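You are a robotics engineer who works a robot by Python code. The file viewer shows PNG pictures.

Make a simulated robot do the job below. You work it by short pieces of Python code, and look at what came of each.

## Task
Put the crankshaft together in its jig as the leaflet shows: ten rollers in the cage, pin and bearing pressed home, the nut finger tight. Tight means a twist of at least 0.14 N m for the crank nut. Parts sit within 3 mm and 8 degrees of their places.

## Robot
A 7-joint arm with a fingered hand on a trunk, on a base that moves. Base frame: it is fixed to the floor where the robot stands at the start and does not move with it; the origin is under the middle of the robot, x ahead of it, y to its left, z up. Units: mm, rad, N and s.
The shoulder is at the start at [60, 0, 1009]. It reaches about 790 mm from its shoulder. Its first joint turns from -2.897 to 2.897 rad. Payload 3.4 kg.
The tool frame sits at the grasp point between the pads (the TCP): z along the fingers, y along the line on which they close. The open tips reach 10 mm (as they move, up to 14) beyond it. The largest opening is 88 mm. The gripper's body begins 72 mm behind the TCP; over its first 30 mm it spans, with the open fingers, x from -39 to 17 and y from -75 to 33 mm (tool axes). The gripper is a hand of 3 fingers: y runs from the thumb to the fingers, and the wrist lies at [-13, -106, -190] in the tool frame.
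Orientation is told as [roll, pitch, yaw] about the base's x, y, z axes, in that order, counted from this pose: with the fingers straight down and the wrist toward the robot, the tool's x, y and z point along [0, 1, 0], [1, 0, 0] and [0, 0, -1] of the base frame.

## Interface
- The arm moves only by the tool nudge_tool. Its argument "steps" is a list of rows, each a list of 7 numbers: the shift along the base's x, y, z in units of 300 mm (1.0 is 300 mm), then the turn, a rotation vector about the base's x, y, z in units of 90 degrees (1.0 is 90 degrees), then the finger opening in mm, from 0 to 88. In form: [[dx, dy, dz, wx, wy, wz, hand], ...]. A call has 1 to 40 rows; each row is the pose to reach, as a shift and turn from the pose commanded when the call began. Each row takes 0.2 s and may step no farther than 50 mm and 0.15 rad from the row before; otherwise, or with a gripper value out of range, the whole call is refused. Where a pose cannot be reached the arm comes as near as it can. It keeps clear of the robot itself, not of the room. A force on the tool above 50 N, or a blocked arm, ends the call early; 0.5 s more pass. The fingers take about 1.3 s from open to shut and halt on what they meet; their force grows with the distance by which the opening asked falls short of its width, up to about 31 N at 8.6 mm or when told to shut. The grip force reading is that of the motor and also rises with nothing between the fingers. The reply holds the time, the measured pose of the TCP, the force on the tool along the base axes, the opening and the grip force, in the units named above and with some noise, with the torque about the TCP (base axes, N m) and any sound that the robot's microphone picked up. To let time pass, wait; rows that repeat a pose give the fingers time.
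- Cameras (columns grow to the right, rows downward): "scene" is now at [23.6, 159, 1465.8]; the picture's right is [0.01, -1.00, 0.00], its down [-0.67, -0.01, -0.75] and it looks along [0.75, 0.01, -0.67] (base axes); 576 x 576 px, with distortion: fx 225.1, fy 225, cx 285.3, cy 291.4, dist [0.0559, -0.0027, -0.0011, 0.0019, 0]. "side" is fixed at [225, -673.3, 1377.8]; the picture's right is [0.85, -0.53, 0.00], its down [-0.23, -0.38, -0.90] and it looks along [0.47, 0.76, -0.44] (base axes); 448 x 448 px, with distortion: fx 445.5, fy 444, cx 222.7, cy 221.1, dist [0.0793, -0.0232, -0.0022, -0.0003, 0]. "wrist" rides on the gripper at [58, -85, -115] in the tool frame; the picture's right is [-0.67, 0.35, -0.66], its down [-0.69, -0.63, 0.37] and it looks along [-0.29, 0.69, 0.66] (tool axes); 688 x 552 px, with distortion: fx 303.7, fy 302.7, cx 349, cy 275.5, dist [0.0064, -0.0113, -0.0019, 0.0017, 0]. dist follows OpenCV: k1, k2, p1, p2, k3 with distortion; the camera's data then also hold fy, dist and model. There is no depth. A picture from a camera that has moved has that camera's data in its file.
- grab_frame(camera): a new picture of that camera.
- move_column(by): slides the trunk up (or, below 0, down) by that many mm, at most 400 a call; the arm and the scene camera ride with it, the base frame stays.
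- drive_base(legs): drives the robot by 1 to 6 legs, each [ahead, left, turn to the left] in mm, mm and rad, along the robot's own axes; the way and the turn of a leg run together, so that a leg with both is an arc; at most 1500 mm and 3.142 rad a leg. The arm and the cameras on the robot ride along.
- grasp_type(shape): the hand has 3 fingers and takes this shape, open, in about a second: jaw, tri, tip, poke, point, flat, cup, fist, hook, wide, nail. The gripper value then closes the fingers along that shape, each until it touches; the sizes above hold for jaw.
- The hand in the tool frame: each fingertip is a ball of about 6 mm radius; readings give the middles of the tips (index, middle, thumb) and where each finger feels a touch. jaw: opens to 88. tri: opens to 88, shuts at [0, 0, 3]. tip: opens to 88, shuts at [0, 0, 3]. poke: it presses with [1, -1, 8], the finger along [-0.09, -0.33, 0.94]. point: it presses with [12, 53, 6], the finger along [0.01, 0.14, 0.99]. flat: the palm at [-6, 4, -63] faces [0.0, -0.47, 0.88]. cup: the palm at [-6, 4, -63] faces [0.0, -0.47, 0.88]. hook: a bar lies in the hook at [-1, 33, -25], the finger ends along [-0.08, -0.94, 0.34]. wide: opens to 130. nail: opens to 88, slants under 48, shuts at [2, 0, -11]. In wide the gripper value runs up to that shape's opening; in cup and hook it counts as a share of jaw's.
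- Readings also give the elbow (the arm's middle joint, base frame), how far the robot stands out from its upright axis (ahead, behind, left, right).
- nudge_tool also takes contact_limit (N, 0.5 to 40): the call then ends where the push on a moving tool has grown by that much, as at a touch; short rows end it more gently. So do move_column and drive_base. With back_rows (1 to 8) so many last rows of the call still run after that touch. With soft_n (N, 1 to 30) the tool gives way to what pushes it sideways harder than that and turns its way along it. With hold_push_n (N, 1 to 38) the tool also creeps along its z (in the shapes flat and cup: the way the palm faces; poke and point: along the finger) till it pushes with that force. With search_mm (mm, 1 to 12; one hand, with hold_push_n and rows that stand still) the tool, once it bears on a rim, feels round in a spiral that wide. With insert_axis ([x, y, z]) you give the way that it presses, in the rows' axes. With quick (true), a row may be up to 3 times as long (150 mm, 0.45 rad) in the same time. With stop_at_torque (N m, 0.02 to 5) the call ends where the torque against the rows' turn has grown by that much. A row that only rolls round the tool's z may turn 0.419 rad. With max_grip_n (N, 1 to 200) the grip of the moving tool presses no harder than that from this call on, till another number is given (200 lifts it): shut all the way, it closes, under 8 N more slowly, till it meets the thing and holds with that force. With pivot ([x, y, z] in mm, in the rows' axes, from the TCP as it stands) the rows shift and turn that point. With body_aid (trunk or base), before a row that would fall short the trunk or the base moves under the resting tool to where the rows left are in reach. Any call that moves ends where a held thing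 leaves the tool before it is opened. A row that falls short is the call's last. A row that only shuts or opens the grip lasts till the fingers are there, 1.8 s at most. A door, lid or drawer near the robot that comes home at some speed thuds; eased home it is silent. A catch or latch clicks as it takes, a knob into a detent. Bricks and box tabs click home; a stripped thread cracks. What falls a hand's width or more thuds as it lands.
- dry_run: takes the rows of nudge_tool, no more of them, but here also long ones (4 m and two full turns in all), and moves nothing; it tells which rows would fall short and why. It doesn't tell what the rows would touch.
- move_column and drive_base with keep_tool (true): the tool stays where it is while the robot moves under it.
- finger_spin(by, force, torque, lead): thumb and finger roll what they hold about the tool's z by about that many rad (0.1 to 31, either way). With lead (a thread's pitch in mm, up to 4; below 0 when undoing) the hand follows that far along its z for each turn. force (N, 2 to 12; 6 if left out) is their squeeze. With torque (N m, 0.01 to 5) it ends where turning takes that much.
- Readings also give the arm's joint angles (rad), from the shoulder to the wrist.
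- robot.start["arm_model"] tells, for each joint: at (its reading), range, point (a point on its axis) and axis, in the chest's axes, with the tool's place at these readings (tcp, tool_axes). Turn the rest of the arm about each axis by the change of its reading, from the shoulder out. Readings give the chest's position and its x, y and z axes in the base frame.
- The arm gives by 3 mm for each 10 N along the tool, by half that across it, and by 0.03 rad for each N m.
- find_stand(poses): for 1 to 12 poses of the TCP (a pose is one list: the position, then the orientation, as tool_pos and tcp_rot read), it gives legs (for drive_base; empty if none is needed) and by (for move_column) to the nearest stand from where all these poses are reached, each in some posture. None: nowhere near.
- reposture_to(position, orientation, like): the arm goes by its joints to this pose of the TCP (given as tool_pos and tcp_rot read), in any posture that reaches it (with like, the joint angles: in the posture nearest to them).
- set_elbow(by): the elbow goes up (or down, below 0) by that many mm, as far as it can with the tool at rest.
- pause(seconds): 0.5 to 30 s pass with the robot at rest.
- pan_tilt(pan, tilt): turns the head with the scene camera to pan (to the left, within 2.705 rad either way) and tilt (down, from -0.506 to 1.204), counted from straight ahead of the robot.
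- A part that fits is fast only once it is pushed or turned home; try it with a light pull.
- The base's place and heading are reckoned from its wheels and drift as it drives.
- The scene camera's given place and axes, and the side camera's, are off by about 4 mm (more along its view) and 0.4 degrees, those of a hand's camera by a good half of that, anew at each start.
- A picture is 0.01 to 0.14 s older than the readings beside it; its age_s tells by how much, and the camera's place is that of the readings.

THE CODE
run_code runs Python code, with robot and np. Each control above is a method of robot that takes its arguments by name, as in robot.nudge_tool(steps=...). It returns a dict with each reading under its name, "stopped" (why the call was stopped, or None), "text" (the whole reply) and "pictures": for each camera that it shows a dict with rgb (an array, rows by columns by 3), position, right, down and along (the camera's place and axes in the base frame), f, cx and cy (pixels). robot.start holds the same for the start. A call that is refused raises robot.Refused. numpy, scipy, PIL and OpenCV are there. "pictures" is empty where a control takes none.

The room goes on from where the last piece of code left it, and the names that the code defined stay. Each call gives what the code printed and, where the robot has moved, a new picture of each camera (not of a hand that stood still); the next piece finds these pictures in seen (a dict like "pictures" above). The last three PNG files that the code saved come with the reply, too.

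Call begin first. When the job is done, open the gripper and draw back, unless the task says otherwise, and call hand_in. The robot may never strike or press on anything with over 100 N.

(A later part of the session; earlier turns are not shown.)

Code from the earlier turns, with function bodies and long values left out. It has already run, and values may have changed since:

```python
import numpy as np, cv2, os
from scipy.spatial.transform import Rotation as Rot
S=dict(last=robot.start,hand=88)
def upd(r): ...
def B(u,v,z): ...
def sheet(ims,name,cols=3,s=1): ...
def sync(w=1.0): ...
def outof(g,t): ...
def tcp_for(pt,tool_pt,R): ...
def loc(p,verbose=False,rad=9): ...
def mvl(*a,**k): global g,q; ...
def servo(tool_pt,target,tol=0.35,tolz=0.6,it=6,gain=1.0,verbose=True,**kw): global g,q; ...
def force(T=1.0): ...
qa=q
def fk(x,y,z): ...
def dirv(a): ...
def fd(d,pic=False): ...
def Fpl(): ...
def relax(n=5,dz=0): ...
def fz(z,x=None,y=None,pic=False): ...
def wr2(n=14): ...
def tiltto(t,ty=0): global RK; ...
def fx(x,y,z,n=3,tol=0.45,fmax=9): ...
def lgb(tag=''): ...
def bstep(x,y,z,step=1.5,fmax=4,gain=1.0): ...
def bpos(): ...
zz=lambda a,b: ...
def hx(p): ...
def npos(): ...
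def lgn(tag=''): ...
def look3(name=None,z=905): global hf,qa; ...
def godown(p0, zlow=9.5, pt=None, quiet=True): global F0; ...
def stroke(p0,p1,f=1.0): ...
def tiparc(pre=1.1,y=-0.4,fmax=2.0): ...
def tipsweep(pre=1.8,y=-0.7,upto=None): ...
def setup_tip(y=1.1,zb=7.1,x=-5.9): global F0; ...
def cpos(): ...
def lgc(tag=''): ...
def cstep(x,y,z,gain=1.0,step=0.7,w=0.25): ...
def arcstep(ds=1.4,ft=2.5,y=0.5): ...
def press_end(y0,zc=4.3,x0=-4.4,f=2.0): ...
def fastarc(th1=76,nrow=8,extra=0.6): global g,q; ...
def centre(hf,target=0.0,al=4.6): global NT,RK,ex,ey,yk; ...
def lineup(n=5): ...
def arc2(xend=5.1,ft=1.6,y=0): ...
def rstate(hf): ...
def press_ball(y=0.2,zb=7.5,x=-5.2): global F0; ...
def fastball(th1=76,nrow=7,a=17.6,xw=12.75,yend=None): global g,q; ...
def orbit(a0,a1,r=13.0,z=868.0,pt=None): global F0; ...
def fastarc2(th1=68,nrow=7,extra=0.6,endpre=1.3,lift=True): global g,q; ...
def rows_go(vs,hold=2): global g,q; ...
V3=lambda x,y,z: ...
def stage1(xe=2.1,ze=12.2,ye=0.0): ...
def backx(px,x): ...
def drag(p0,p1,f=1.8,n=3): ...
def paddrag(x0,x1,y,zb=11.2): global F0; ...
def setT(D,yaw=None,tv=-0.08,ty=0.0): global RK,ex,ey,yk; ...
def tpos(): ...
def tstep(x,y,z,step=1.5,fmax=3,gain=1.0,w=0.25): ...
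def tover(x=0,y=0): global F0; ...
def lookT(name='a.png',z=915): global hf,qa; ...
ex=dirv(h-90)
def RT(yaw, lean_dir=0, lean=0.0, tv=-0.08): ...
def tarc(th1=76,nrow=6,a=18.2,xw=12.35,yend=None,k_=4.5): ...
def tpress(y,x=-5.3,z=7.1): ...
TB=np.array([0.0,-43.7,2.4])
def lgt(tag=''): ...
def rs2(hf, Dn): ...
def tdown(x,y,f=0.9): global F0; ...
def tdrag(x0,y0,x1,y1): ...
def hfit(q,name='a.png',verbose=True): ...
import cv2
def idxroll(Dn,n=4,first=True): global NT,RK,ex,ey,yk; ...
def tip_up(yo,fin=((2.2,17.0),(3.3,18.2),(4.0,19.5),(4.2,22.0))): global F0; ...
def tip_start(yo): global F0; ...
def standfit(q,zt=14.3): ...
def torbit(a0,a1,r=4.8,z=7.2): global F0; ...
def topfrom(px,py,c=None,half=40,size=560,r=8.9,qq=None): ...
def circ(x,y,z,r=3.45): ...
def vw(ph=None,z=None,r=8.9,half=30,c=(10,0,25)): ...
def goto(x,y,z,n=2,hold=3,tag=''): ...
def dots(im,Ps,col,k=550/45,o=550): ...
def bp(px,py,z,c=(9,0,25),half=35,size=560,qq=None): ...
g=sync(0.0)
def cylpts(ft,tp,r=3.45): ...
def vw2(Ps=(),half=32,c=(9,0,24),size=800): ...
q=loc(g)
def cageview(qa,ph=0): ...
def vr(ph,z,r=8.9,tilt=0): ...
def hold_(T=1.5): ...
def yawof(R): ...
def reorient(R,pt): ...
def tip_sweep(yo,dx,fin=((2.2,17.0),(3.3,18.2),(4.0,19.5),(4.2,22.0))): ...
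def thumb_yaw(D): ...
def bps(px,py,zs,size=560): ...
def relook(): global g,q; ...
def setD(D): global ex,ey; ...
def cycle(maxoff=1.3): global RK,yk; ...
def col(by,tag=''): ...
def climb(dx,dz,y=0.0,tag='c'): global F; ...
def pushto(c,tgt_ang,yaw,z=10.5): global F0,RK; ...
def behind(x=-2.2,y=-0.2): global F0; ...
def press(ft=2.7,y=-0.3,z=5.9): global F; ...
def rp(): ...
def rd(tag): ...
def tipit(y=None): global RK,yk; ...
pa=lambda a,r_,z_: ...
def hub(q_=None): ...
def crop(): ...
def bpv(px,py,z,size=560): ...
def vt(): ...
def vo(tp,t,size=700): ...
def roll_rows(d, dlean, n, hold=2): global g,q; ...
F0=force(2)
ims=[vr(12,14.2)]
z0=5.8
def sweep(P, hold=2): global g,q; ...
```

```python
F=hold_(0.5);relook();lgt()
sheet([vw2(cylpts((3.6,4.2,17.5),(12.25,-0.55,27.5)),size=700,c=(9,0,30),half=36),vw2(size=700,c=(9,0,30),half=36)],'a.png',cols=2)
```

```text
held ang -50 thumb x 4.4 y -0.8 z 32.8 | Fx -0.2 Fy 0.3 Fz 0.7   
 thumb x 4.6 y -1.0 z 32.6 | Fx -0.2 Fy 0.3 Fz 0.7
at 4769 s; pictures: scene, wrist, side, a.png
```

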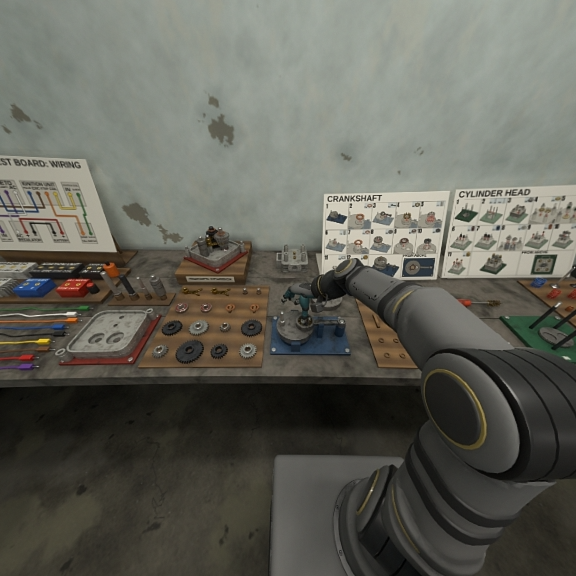

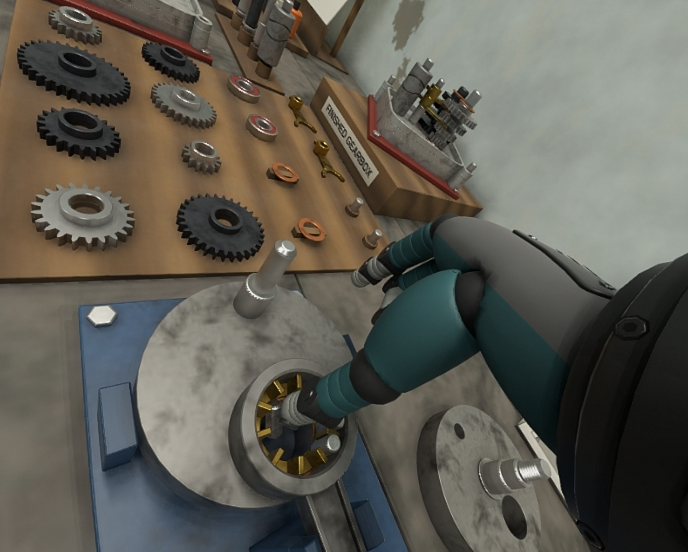

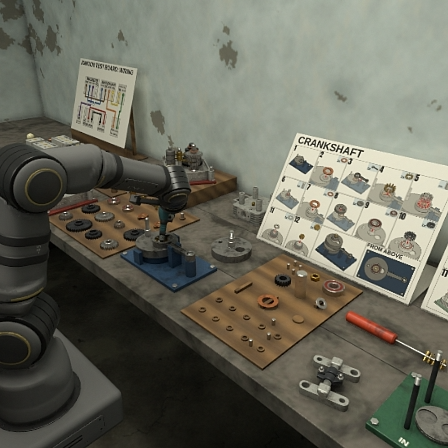

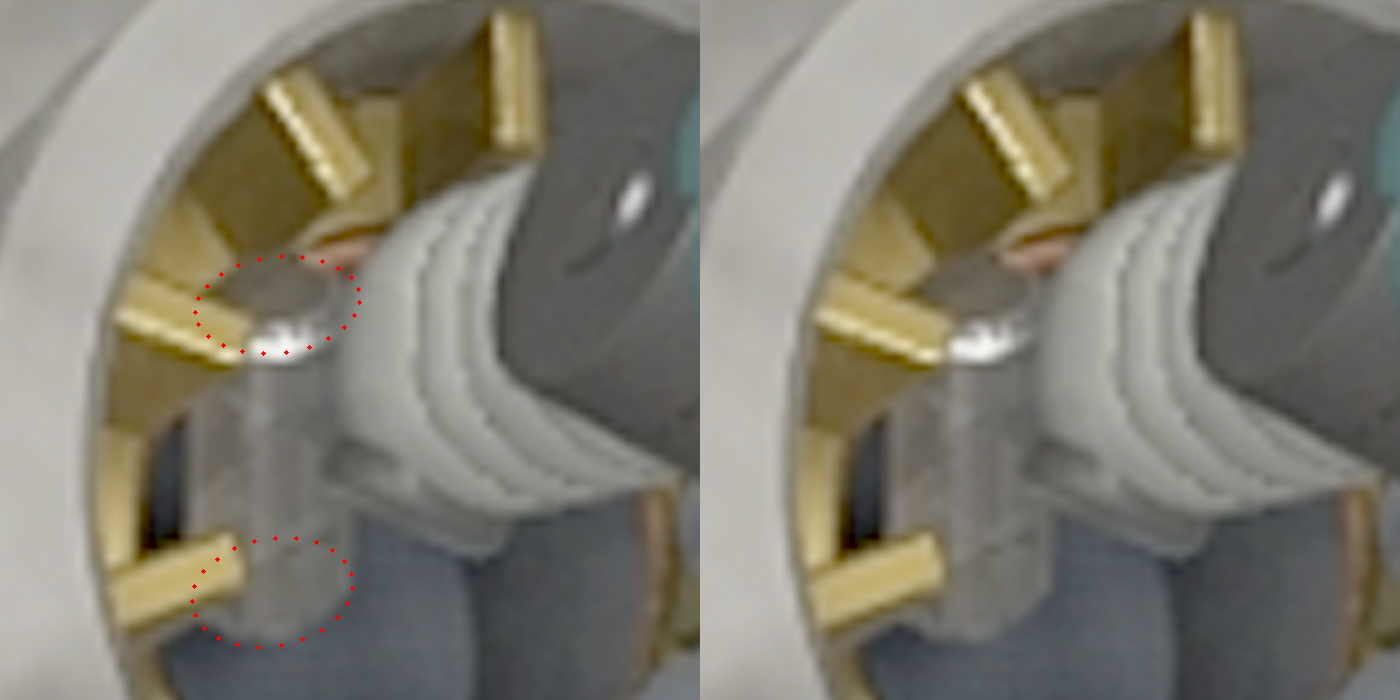

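```python
F0=F0+F*np.array([0,0,0.5])
rows_go([V3(1.0,0.2,-0.6),V3(2.0,0.4,-1.2)],hold=2);lgt('wedge')
sheet([vw2(cylpts((3.6,4.2,17.5),(12.25,-0.55,27.5)),size=700,c=(9,0,30),half=36),vw2(size=700,c=(9,0,30),half=36)],'a.png',cols=2)
```

```text
wedge thumb x 7.1 y -0.2 z 31.8 | Fx -0.1 Fy 0.0 Fz 0.1
at 4770 s; pictures: scene, wrist, side, a.png
```

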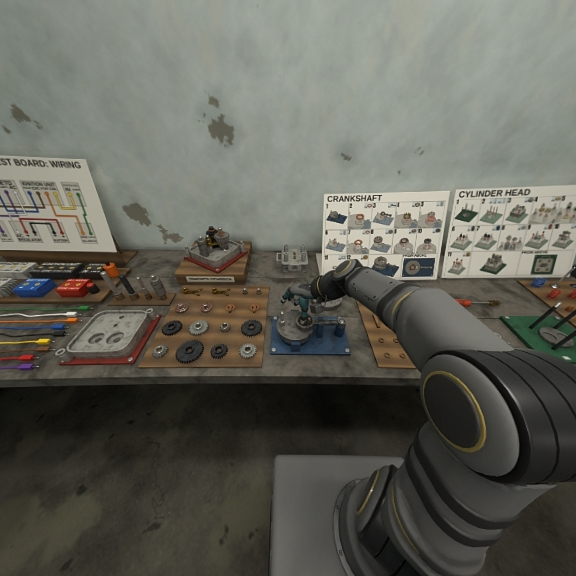

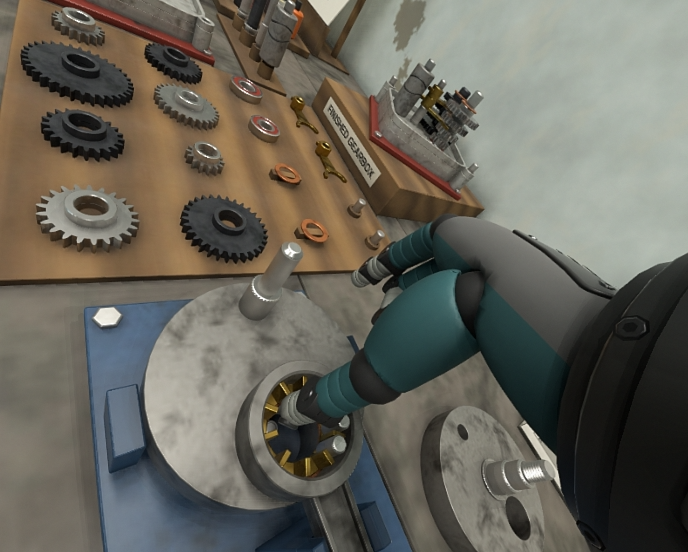

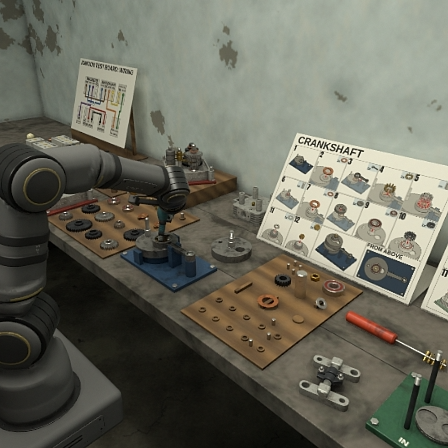

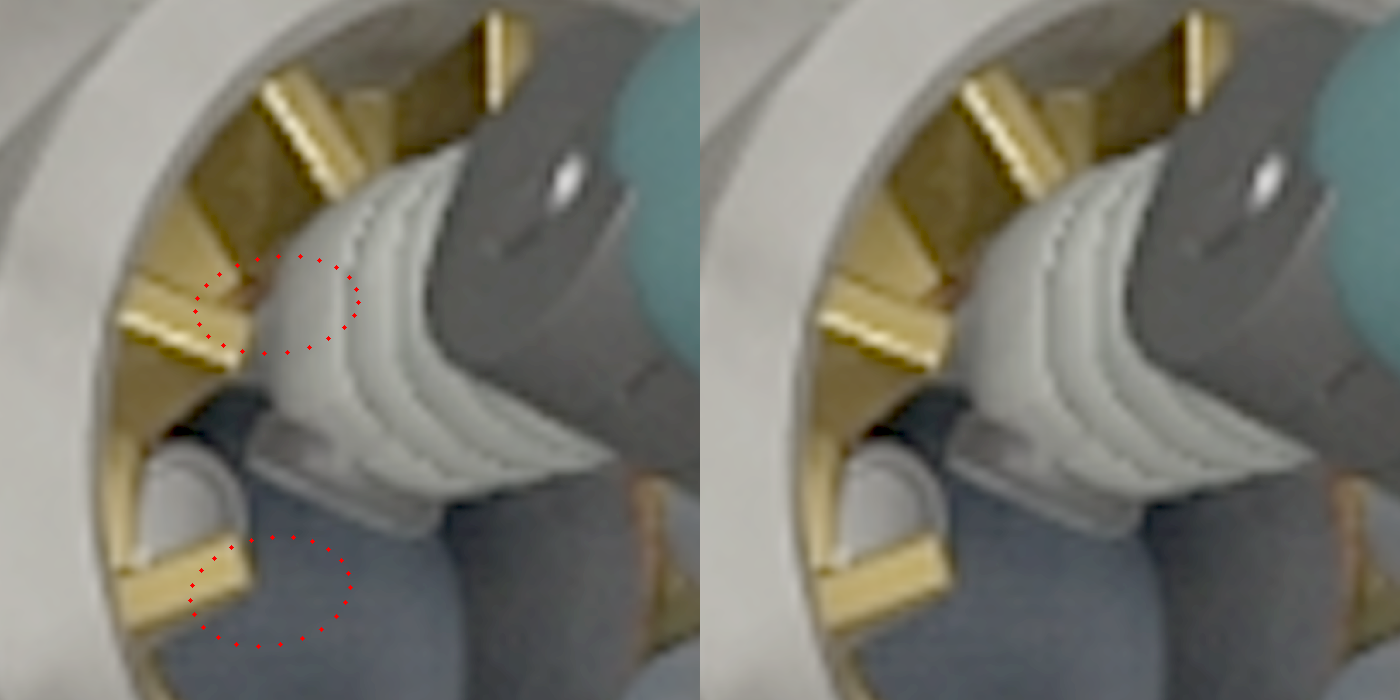

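```python
RK=RT(42,122+180,0.095)
mvl(d=V3(-5,0,14),step=6);mvl(tcp_for(fk(0,0,70),TB,RK),RK)
lookT(None); c=standfit(qa); cageview(qa,-4)
```

```text
c [-7.9  5.6] head 79 along 3.9 off 8.9 len 5.5 wid 5.0 dn 1.1
standing at [-7.1  5.1] ang 144 r 8.7 area 20.0
at 4774 s; pictures: scene, wrist, side, a.png
```

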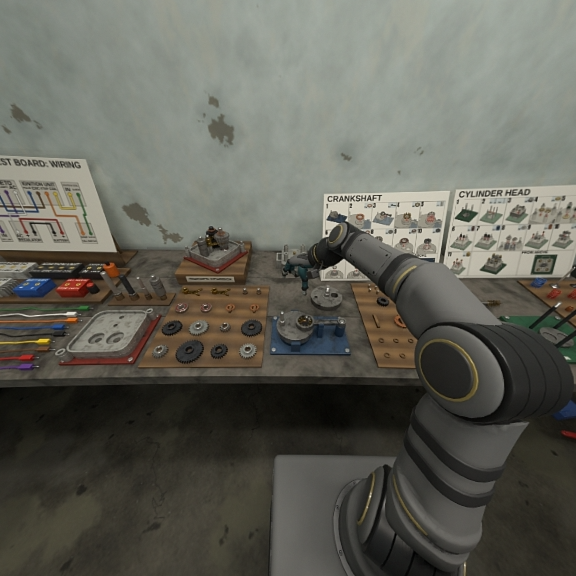

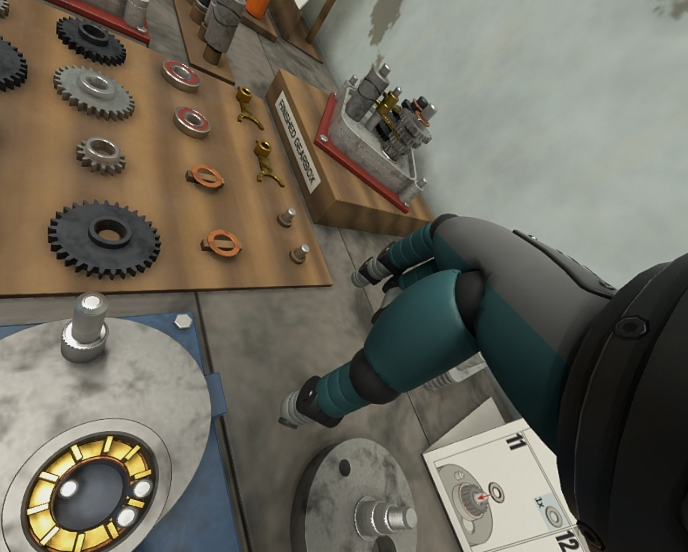

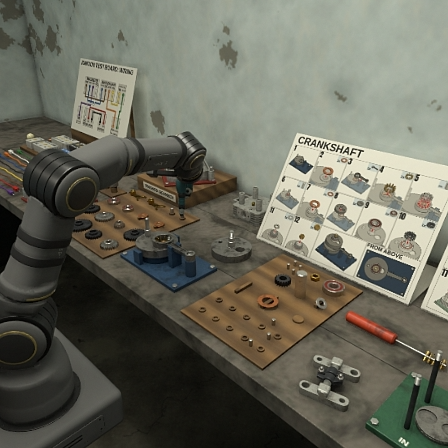

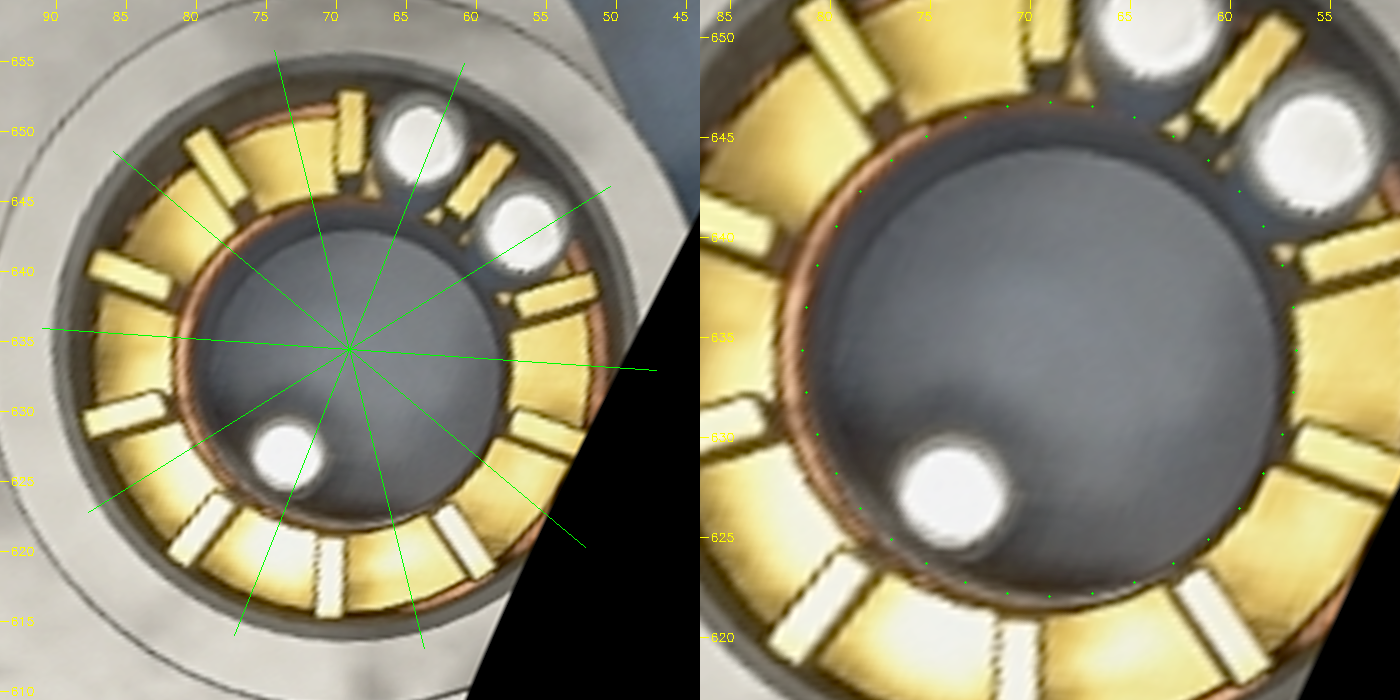

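```python
setD(123);RK=RT(42,123+180,0.095)
mvl(d=(0,0,10))
SW=[(1.5,0,19.5,0.10),(3.8,0,16.3,0.12)]
for k in range(2):
    mvl(tcp_for(fk(0,0,62),TB,RK),RK);mvl(d=fk(1,0,47)-outof(q,TB));col(10);b=tpos();t0=S['last']['clock']
    sweep(SW,hold=0);t1=S['last']['clock'];p1=tpos();force(0.5);relook();print((p1-b).round(1),(tpos()-b).round(1),round(t1-t0,2))
mvl(tcp_for(fk(0,0,62),TB,RK),RK);tover(-1.5,2)
mvl(d=fk(-1.6,3.8,25)-outof(q,TB),step=4);servo(TB,fk(-2.0,4.9,22),tol=0.5,tolz=1.0,it=3,verbose=False);F0=force(2);lgt()
for z in (12,6.4): col(z-tpos()[2])
goto(-0.2,4.9,6.2,tag='touch');ims=[vr(21,14.2)]
for y in (2.5,0.2):
    goto(0.6,y,6.1,n=3,hold=3,tag='roll');ims.append(vr(0,14.2))
F=hold_(0.8);relook()
sheet(ims,'a.png',cols=3)
```

```text
thumb x 2.0 y 0.3 z 55.5 | Fx 0.9 Fy 0.5 Fz -1.7   
[ 4.1 -0.2 16.1] [ 4.3 -0.1 16. ] 0.7
 thumb x 0.0 y 0.1 z 57.5 | Fx -0.4 Fy 0.2 Fz -1.1   
[ 3.7  0.4 17. ] [ 3.6  0.3 16.9] 0.9
over thumb x -1.3 y 2.2 z 45.7 | Fx 0.0 Fy 0.0 Fz 0.0   
 thumb x -1.5 y 4.9 z 22.8 | Fx 0.0 Fy 0.0 Fz 0.0   
 thumb x -1.5 y 4.8 z 11.6 | Fx -0.1 Fy 0.2 Fz -0.4   
 thumb x -1.9 y 4.6 z 6.0 | Fx 0.6 Fy 0.1 Fz 0.2   
touch thumb x 0.2 y 4.7 z 6.4 | Fx -0.9 Fy -0.2 Fz 0.0 touch dx 5.0 dy -2.1 dz -0.1  
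roll thumb x 0.8 y 3.1 z 6.1 | Fx -1.1 Fy 0.3 Fz 0.3 touch dx 4.9 dy 0.6 dz 1.1  
roll thumb x 0.2 y 0.5 z 6.6 | Fx -0.7 Fy -0.2 Fz 0.2 touch dx 4.7 dy 0.1 dz 2.2  
held ang -24 thumb x 0.2 y 0.5 z 6.6 | Fx -0.5 Fy 0.2 Fz 0.2 touch dx 5.1 dy 0.3 dz 1.7
at 4798 s; pictures: scene, wrist, side, a.png
```

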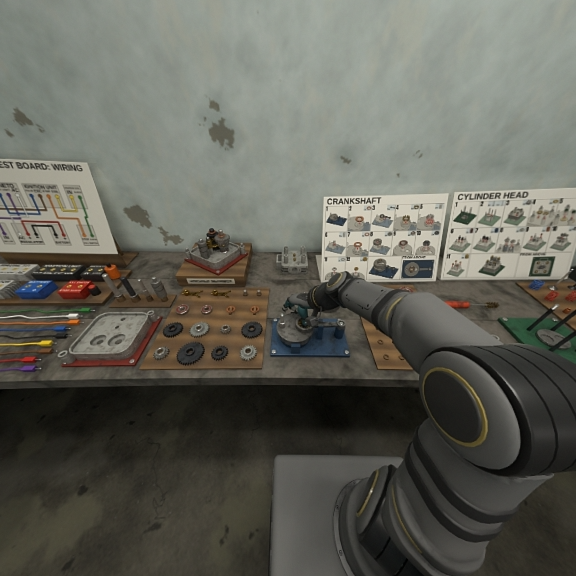

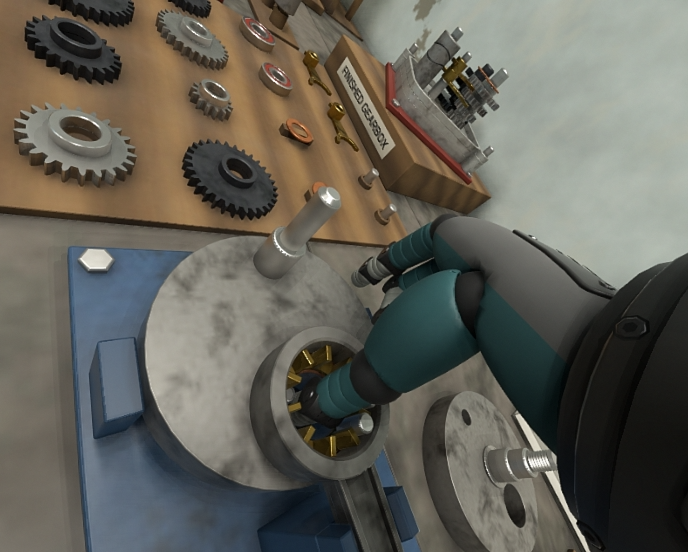

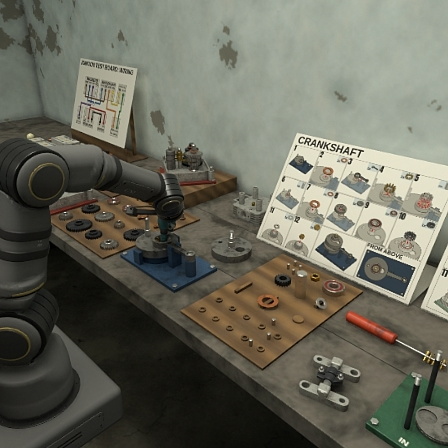

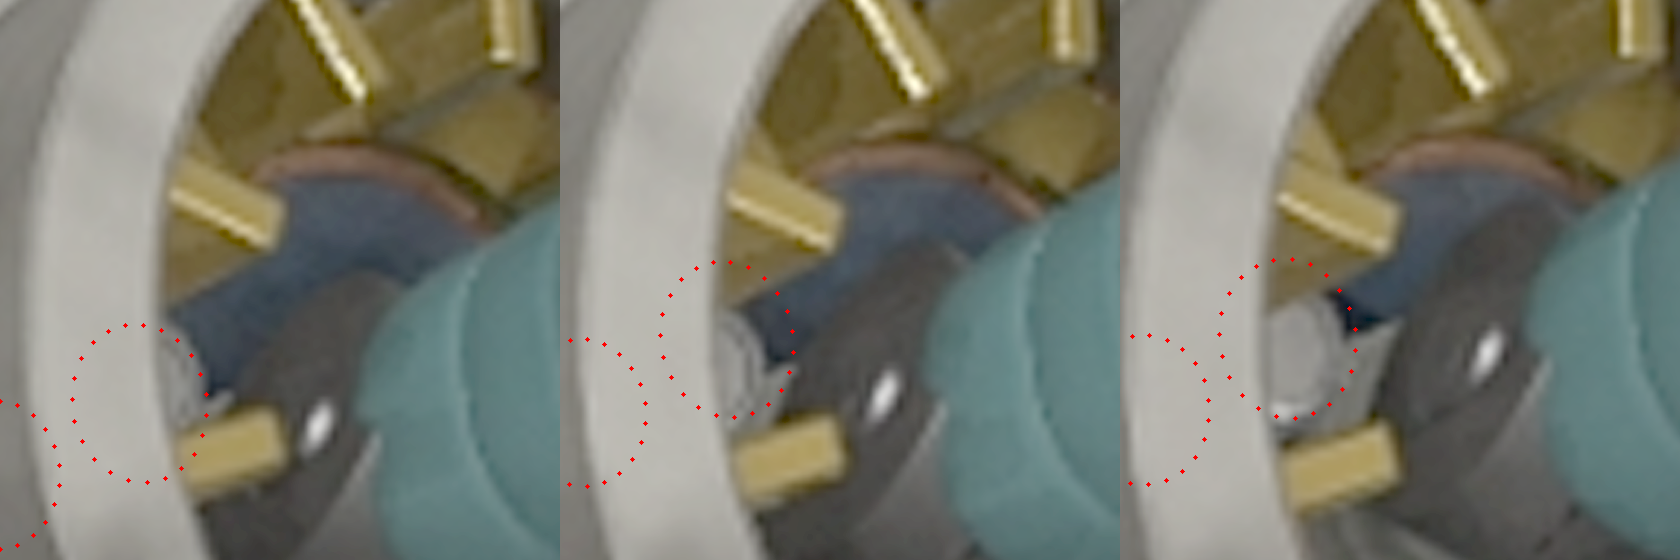

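```python
goto(0.8,0.8,5.9,tag='grip');z0=max(5.8,tpos()[2])
col(10.5,'up');sheet([vr(0,tpos()[2]+14.2-z0)],'a.png',cols=1)
```

```text
grip thumb x 0.6 y 0.5 z 6.4 | Fx -0.7 Fy 0.1 Fz 0.2 touch dx 4.9 dy -0.0 dz 1.9  
up thumb x 0.7 y -0.3 z 16.2 | Fx 0.1 Fy -0.2 Fz 0.3 touch dx 5.2 dy 1.7 dz -0.2
at 4799 s; pictures: scene, wrist, side, a.png
```

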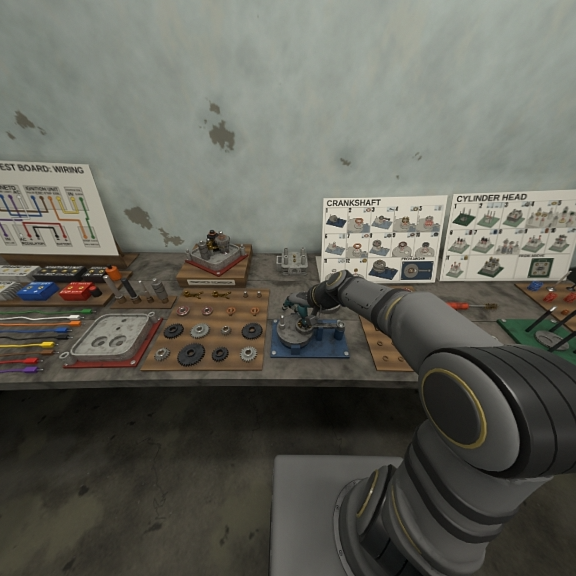

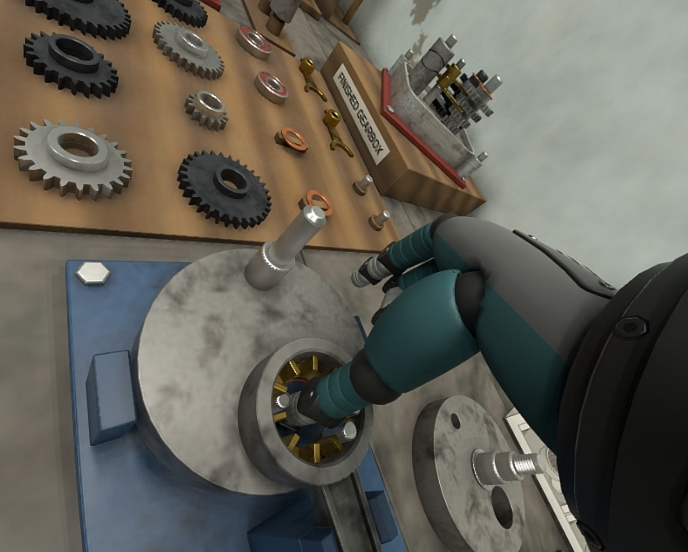

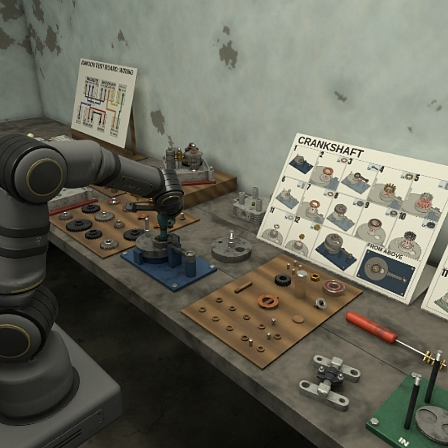

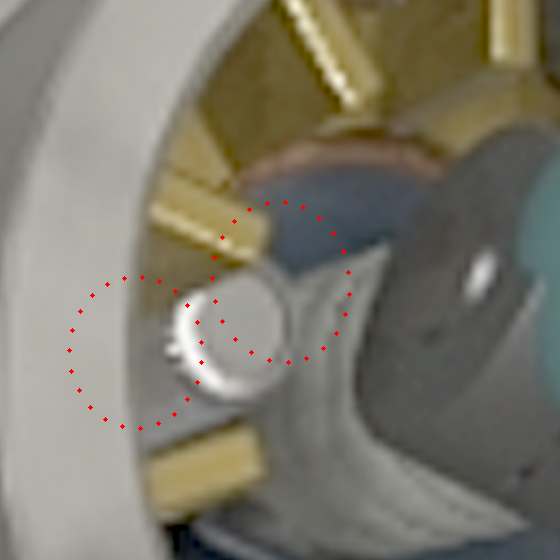

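```python
rows_go([V3(0,0.4,-2.5),V3(-0.1,0.8,-5.0),V3(-0.2,1.0,-6.5)],hold=2);lgt('down')
goto(-2.0,0.6,10.2,tag='rel');col(12.3)
def pushw(fmax=4.0,z=22.2,y=0.0):
    global F0
    mvl(d=(0,0,0),max_grip_n=20,w=0);servo(TB,fk(3,y,z),tol=0.6,tolz=0.6,it=3,verbose=False);F0=force(1.5)
    for x in (6,7.3,8.2,9.0,9.8,10.5):
        tstep(x,y,z,fmax=fmax);F=force(0.6)-F0
        if np.linalg.norm(F)>fmax: break
    print('F',F.round(1));tstep(2,y,24);mvl(d=(0,0,22),step=6,max_grip_n=1);mvl(d=(0,0,0),hand=80,hold=3);mvl(d=(0,0,0),hand=74,hold=3)
pushw()
lookT(None);c=standfit(qa);cageview(qa,-4)
```

```text
down thumb x 1.2 y 0.7 z 9.8 | Fx -1.1 Fy -0.6 Fz 0.4 touch dx 4.7 dy 1.4 dz 1.5  
rel thumb x -1.7 y 1.9 z 11.2 | Fx 0.0 Fy 0.3 Fz 0.3   
 thumb x -1.8 y 1.5 z 23.0 | Fx -0.4 Fy 0.0 Fz -0.4   
 thumb x 6.3 y 0.7 z 23.1 | Fx 0.1 Fy 0.1 Fz 0.2   
 thumb x 6.9 y -0.2 z 21.7 | Fx -0.4 Fy 0.3 Fz -0.0 touch dx 5.2 dy -0.5 dz -0.8  
 thumb x 7.7 y -0.2 z 22.0 | Fx -0.9 Fy -0.0 Fz -0.3 touch dx 5.8 dy 0.2 dz -1.2  
 thumb x 8.7 y -0.5 z 22.9 | Fx -1.7 Fy 0.0 Fz 0.1 touch dx 5.2 dy -0.0 dz 0.9  
 thumb x 9.6 y -0.1 z 21.9 | Fx -3.5 Fy 0.1 Fz 0.8 touch dx 3.1 dy 0.9 dz -1.0  
 thumb x 9.7 y 0.8 z 22.2 | Fx -5.0 Fy -0.8 Fz -0.6 touch dx 2.1 dy 3.4 dz -3.4  
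F [ 3.9 -4.2 -0.6]
 thumb x 4.0 y -0.2 z 23.8 | Fx -0.2 Fy -0.4 Fz -0.2   
c [-7.5  6.2] head 71 along 3.5 off 9.1 len 5.4 wid 5.1 dn 1.1
standing at [-6.8  5.6] ang 141 r 8.8 area 20.3
at 4827 s; pictures: scene, wrist, side, a.png
```

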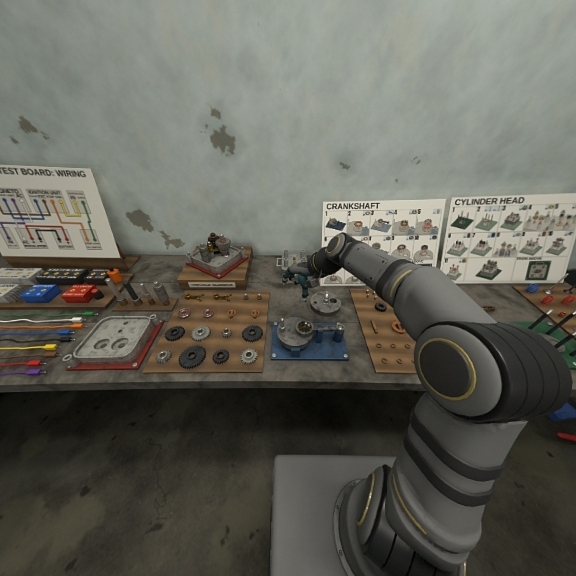

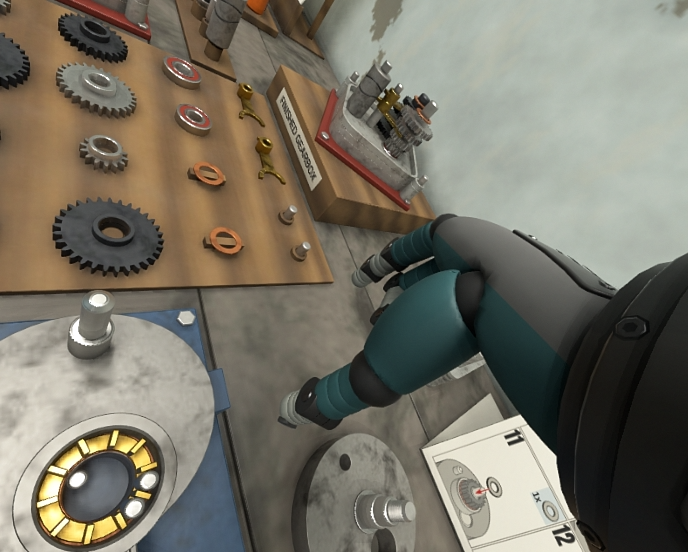

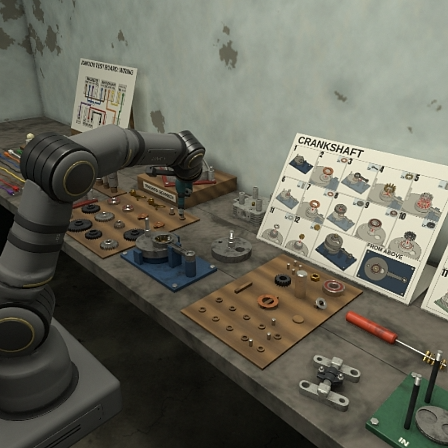

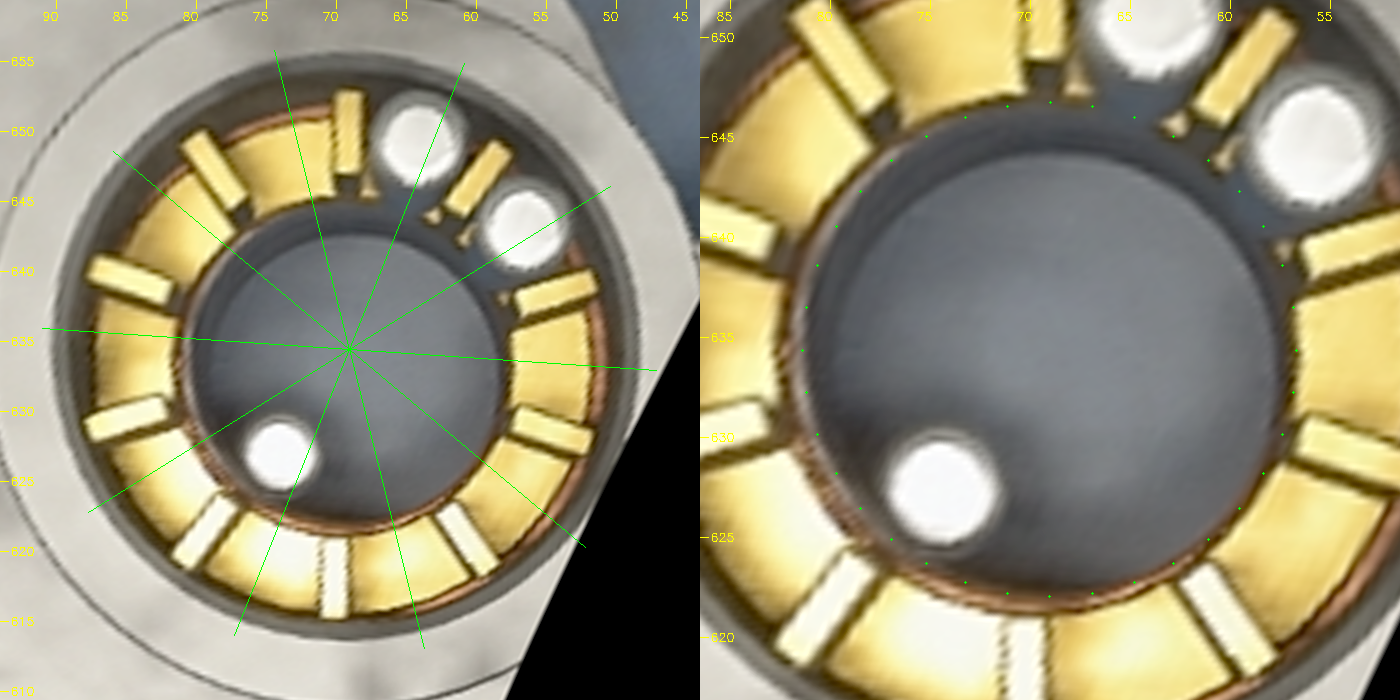

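```python
def take(th,D):
    global F0,RK
    setD(D);RK=RT(42,D+180,0.095);y0=np.clip(0.27*th+0.3,-4.9,4.9);ims=[]
    mvl(d=(0,0,10));tover(-1.5,y0*0.4)
    mvl(d=fk(-1.6,y0*0.8,25)-outof(q,TB),step=4);servo(TB,fk(-1.9,y0,22),tol=0.5,tolz=1.0,it=3,verbose=False);F0=force(2);lgt()
    for z in (12,6.3): col(z-tpos()[2])
    goto(0.0,y0,6.1,tag='touch');ims=[vr(th,14.2)]
    for y in ((y0/2+0.1,0.2) if abs(y0)>2.5 else (0.2,)):
        goto(0.8,y,6.0,n=3,hold=3,tag='roll');ims.append(vr(0,14.2))
    return ims
ims=take(17,124);F=hold_(0.8);relook();sheet(ims,'a.png',cols=3)
```

```text
over thumb x -1.5 y 1.6 z 45.2 | Fx 0.0 Fy 0.0 Fz 0.0   
 thumb x -1.7 y 5.2 z 21.7 | Fx 0.0 Fy 0.0 Fz 0.0   
 thumb x -1.7 y 4.9 z 12.4 | Fx 0.1 Fy -0.2 Fz 0.9   
 thumb x -1.2 y 5.0 z 6.0 | Fx 0.4 Fy 0.2 Fz -0.8   
touch thumb x -0.3 y 4.9 z 5.7 | Fx -0.6 Fy 0.1 Fz -0.0 touch dx 5.0 dy -0.2 dz -2.1  
roll thumb x 0.4 y 2.5 z 6.1 | Fx -0.5 Fy -0.0 Fz 0.1 touch dx 5.4 dy -0.3 dz 0.9  
roll thumb x 0.5 y -0.0 z 5.6 | Fx -1.7 Fy 0.4 Fz -0.1 touch dx 5.6 dy -2.2 dz 0.9  
held ang 3 thumb x 0.5 y -0.0 z 5.6 | Fx -2.4 Fy -0.1 Fz 0.3 touch dx 4.8 dy -1.1 dz 1.0
at 4844 s; pictures: scene, wrist, side, a.png
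```

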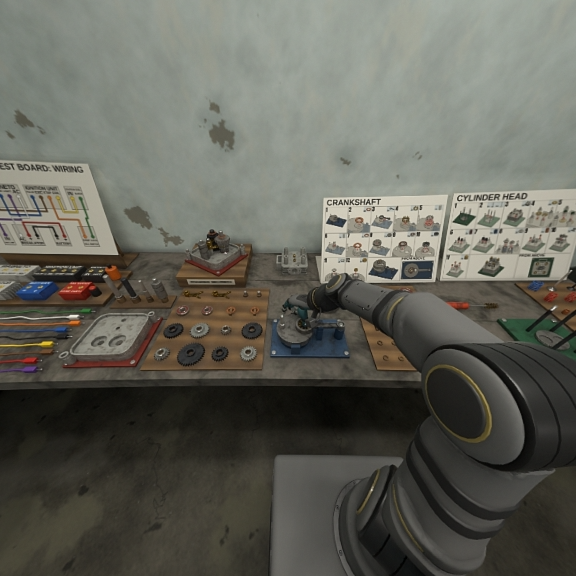

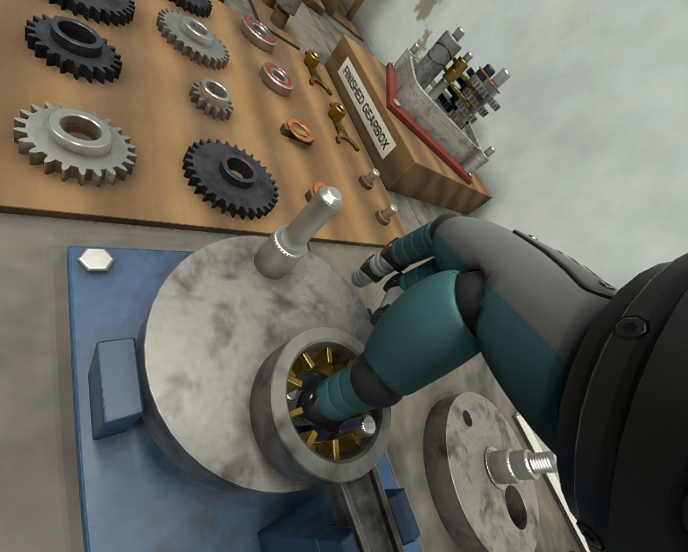

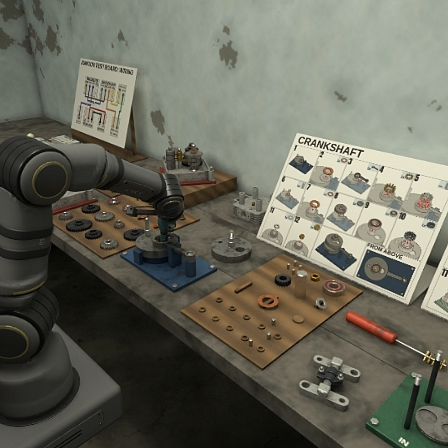

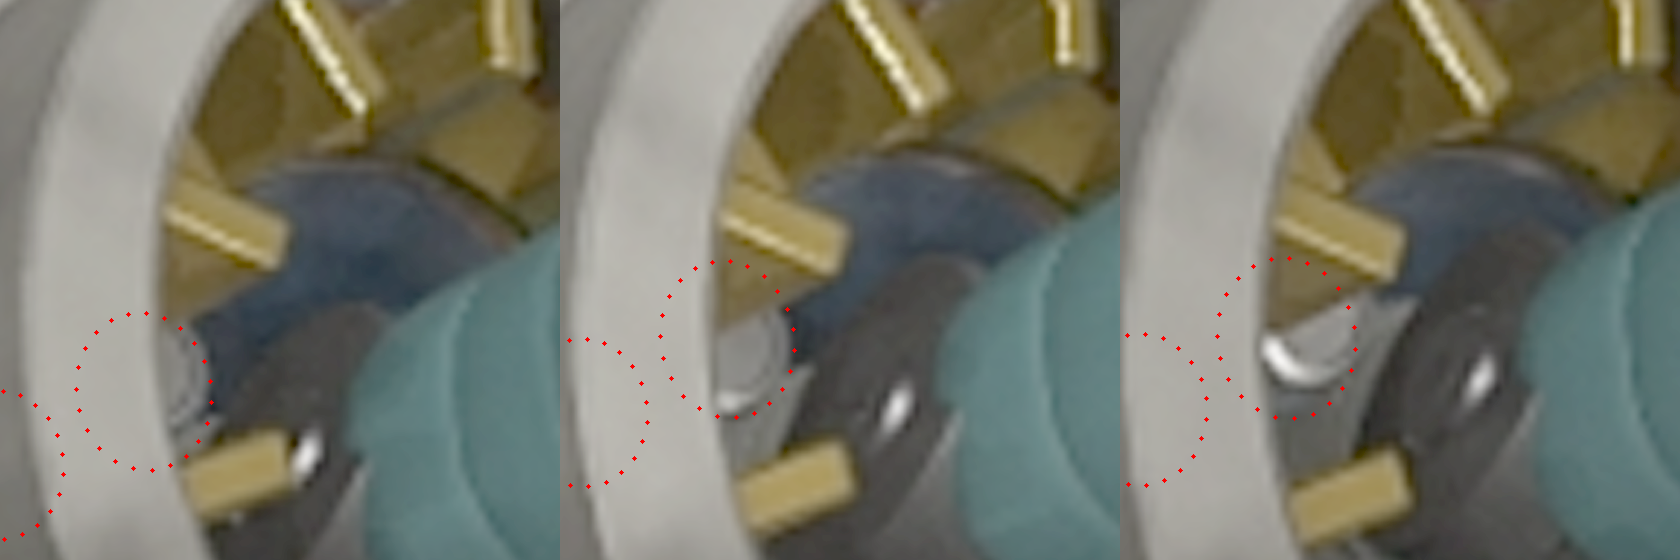

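```python
print(bpv(280,257,32.9),bpv(372,103,32.9))
setD(126)
goto(-2.0,0.0,6.2,tag='rel');goto(-1.8,-2.6,6.3);goto(0.3,-2.6,6.1,tag='touch');ims=[vr(-12,14.2)]
goto(0.7,0.0,6.0,n=3,hold=3,tag='roll');F=hold_(0.8);relook();ims.append(vr(0,14.2));sheet(ims,'a.png',cols=2)
```

```text
[12.3  4.6] [12.6 -3.3]
rel thumb x -2.0 y 0.1 z 7.0 | Fx -0.7 Fy -0.3 Fz -0.2   
 thumb x -1.6 y -2.8 z 6.5 | Fx 0.1 Fy 0.0 Fz 0.1   
touch thumb x 0.4 y -2.6 z 6.3 | Fx -0.5 Fy -0.3 Fz 0.2   
roll thumb x 0.9 y -0.2 z 5.9 | Fx -0.3 Fy -0.4 Fz 0.8 touch dx 2.6 dy 1.4 dz -1.2  
held ang 24 thumb x 0.9 y -0.2 z 5.9 | Fx -1.3 Fy -0.6 Fz 0.1 touch dx 4.7 dy 1.3 dz 0.8
at 4852 s; pictures: scene, wrist, side, a.png
```

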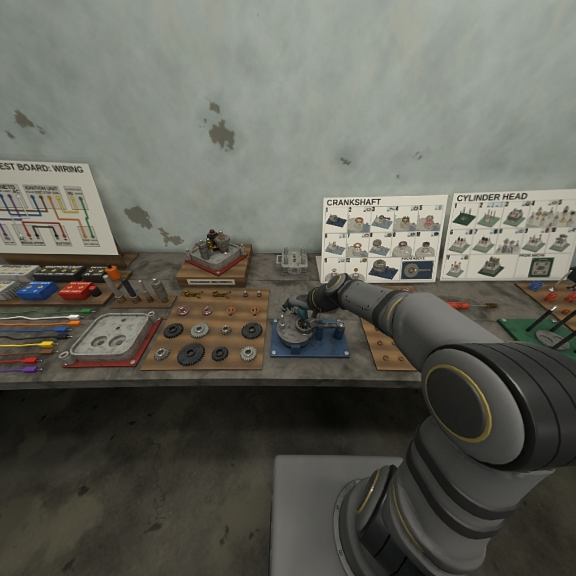

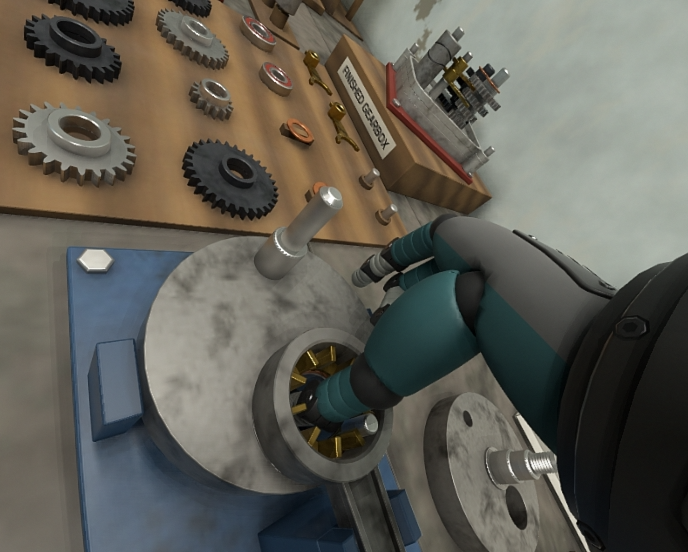

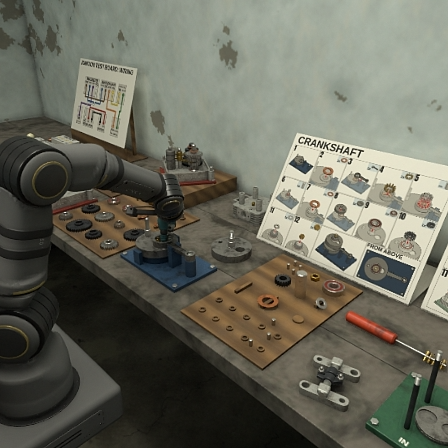

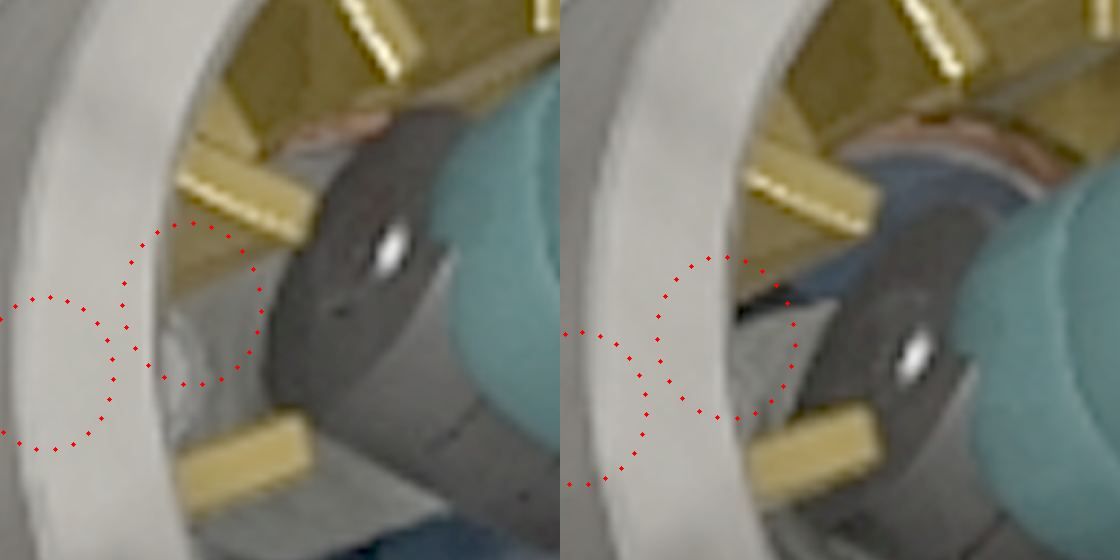

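```python
goto(-1.8,-0.5,6.6,tag='rel');col(16);mvl(d=(0,0,22),step=6)
setD(42);RK=RT(42,0,0.0);ims=[]
for via,mg in ((66,1),(82,1),(66,20)):
    mvl(d=(0,0,max(0,55-tpos()[2])),hand=via,hold=4,max_grip_n=mg);mvl(d=(0,0,0),hand=74,hold=5);print('via',via,mg,S['last']['finger_gap'],S['last']['fingertips'][2])
    tover(2,0);mvl(d=fk(3,0,18)-outof(q,TB),step=4);F0=force(1);ims.append(crop())
    goto(7.0,0,18);goto(8.0,0,18);F=hold_(1.5);relook();ims.append(crop());print(S['last']['finger_gap'],S['last']['grip_force'],S['last']['fingertips'][2])
    goto(3.5,0,18,tag='rel');ims.append(crop());print(S['last']['finger_gap'],S['last']['fingertips'][2]);mvl(d=(0,0,28),step=7)
sheet([cv2.resize(i,None,fx=0.7,fy=0.7) for i in ims],'a.png',cols=3)
```

```text
rel thumb x -0.9 y -0.1 z 6.3 | Fx -0.3 Fy -0.0 Fz 0.2   
 thumb x -1.7 y 0.4 z 21.9 | Fx -0.8 Fy 0.6 Fz -0.3   
via 66 1 73.4 [0.8, -44.0, 2.8]
over thumb x 2.2 y -0.6 z 46.0 | Fx 0.0 Fy 0.0 Fz 0.0   
 thumb x 6.5 y -0.5 z 17.4 | Fx -0.7 Fy 0.1 Fz -0.3 touch dx 4.9 dy -2.1 dz 0.1  
 thumb x 7.6 y 0.1 z 18.6 | Fx -1.6 Fy 0.2 Fz -0.7 touch dx 4.0 dy 0.1 dz -0.6  
held ang -5 thumb x 7.6 y 0.1 z 18.6 | Fx -2.9 Fy 0.3 Fz -0.5 touch dx 3.8 dy -0.0 dz -0.6  
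73.8 0.1 [0.6, -43.5, 2.0]
rel thumb x 3.9 y 0.8 z 17.7 | Fx -1.2 Fy -0.1 Fz 0.5 touch dx 7.3 dy 0.9 dz 0.0  
71.6 [-1.0, -42.6, 2.8]
via 82 1 77.6 [-0.5, -44.6, 2.3]
over thumb x 1.5 y 0.0 z 45.4 | Fx 0.0 Fy 0.0 Fz 0.0   
 thumb x 6.6 y -0.5 z 18.6 | Fx -0.1 Fy 0.2 Fz 0.8 touch dx 5.0 dy 0.4 dz -0.2  
 thumb x 8.2 y 0.2 z 18.1 | Fx -1.9 Fy -0.4 Fz -0.4 touch dx 3.4 dy 0.3 dz -0.2  
held ang 11 thumb x 8.2 y 0.2 z 18.1 | Fx -3.4 Fy -0.7 Fz -0.1 touch dx 4.0 dy 0.5 dz -0.1  
74.8 0.1 [-0.4, -44.8, 2.3]
rel thumb x 3.9 y -0.5 z 17.6 | Fx -2.1 Fy 0.2 Fz 0.1 touch dx 7.0 dy -0.8 dz 0.2  
76.2 [0.0, -40.9, 3.2]
via 66 20 73.9 [-0.4, -43.9, 2.1]
over thumb x 1.8 y 0.3 z 44.1 | Fx 0.0 Fy 0.0 Fz 0.0   
 thumb x 6.3 y 0.0 z 18.7 | Fx -0.8 Fy 0.3 Fz -0.2 touch dx 4.7 dy 0.3 dz -0.8  
 thumb x 6.9 y 0.0 z 17.3 | Fx -1.3 Fy 0.4 Fz 0.1 touch dx 4.8 dy 0.3 dz 0.9  
held ang -9 thumb x 6.9 y 0.0 z 17.3 | Fx -2.4 Fy 0.4 Fz -0.3 touch dx 4.6 dy -0.3 dz 0.5  
75.2 0.1 [-0.5, -44.3, 1.5]
rel thumb x 5.0 y -0.3 z 19.1 | Fx -1.4 Fy 0.3 Fz -0.4 touch dx 6.0 dy -0.4 dz -1.0  
74.8 [-0.1, -42.4, 2.9]
at 4906 s; pictures: scene, wrist, side, a.png
```

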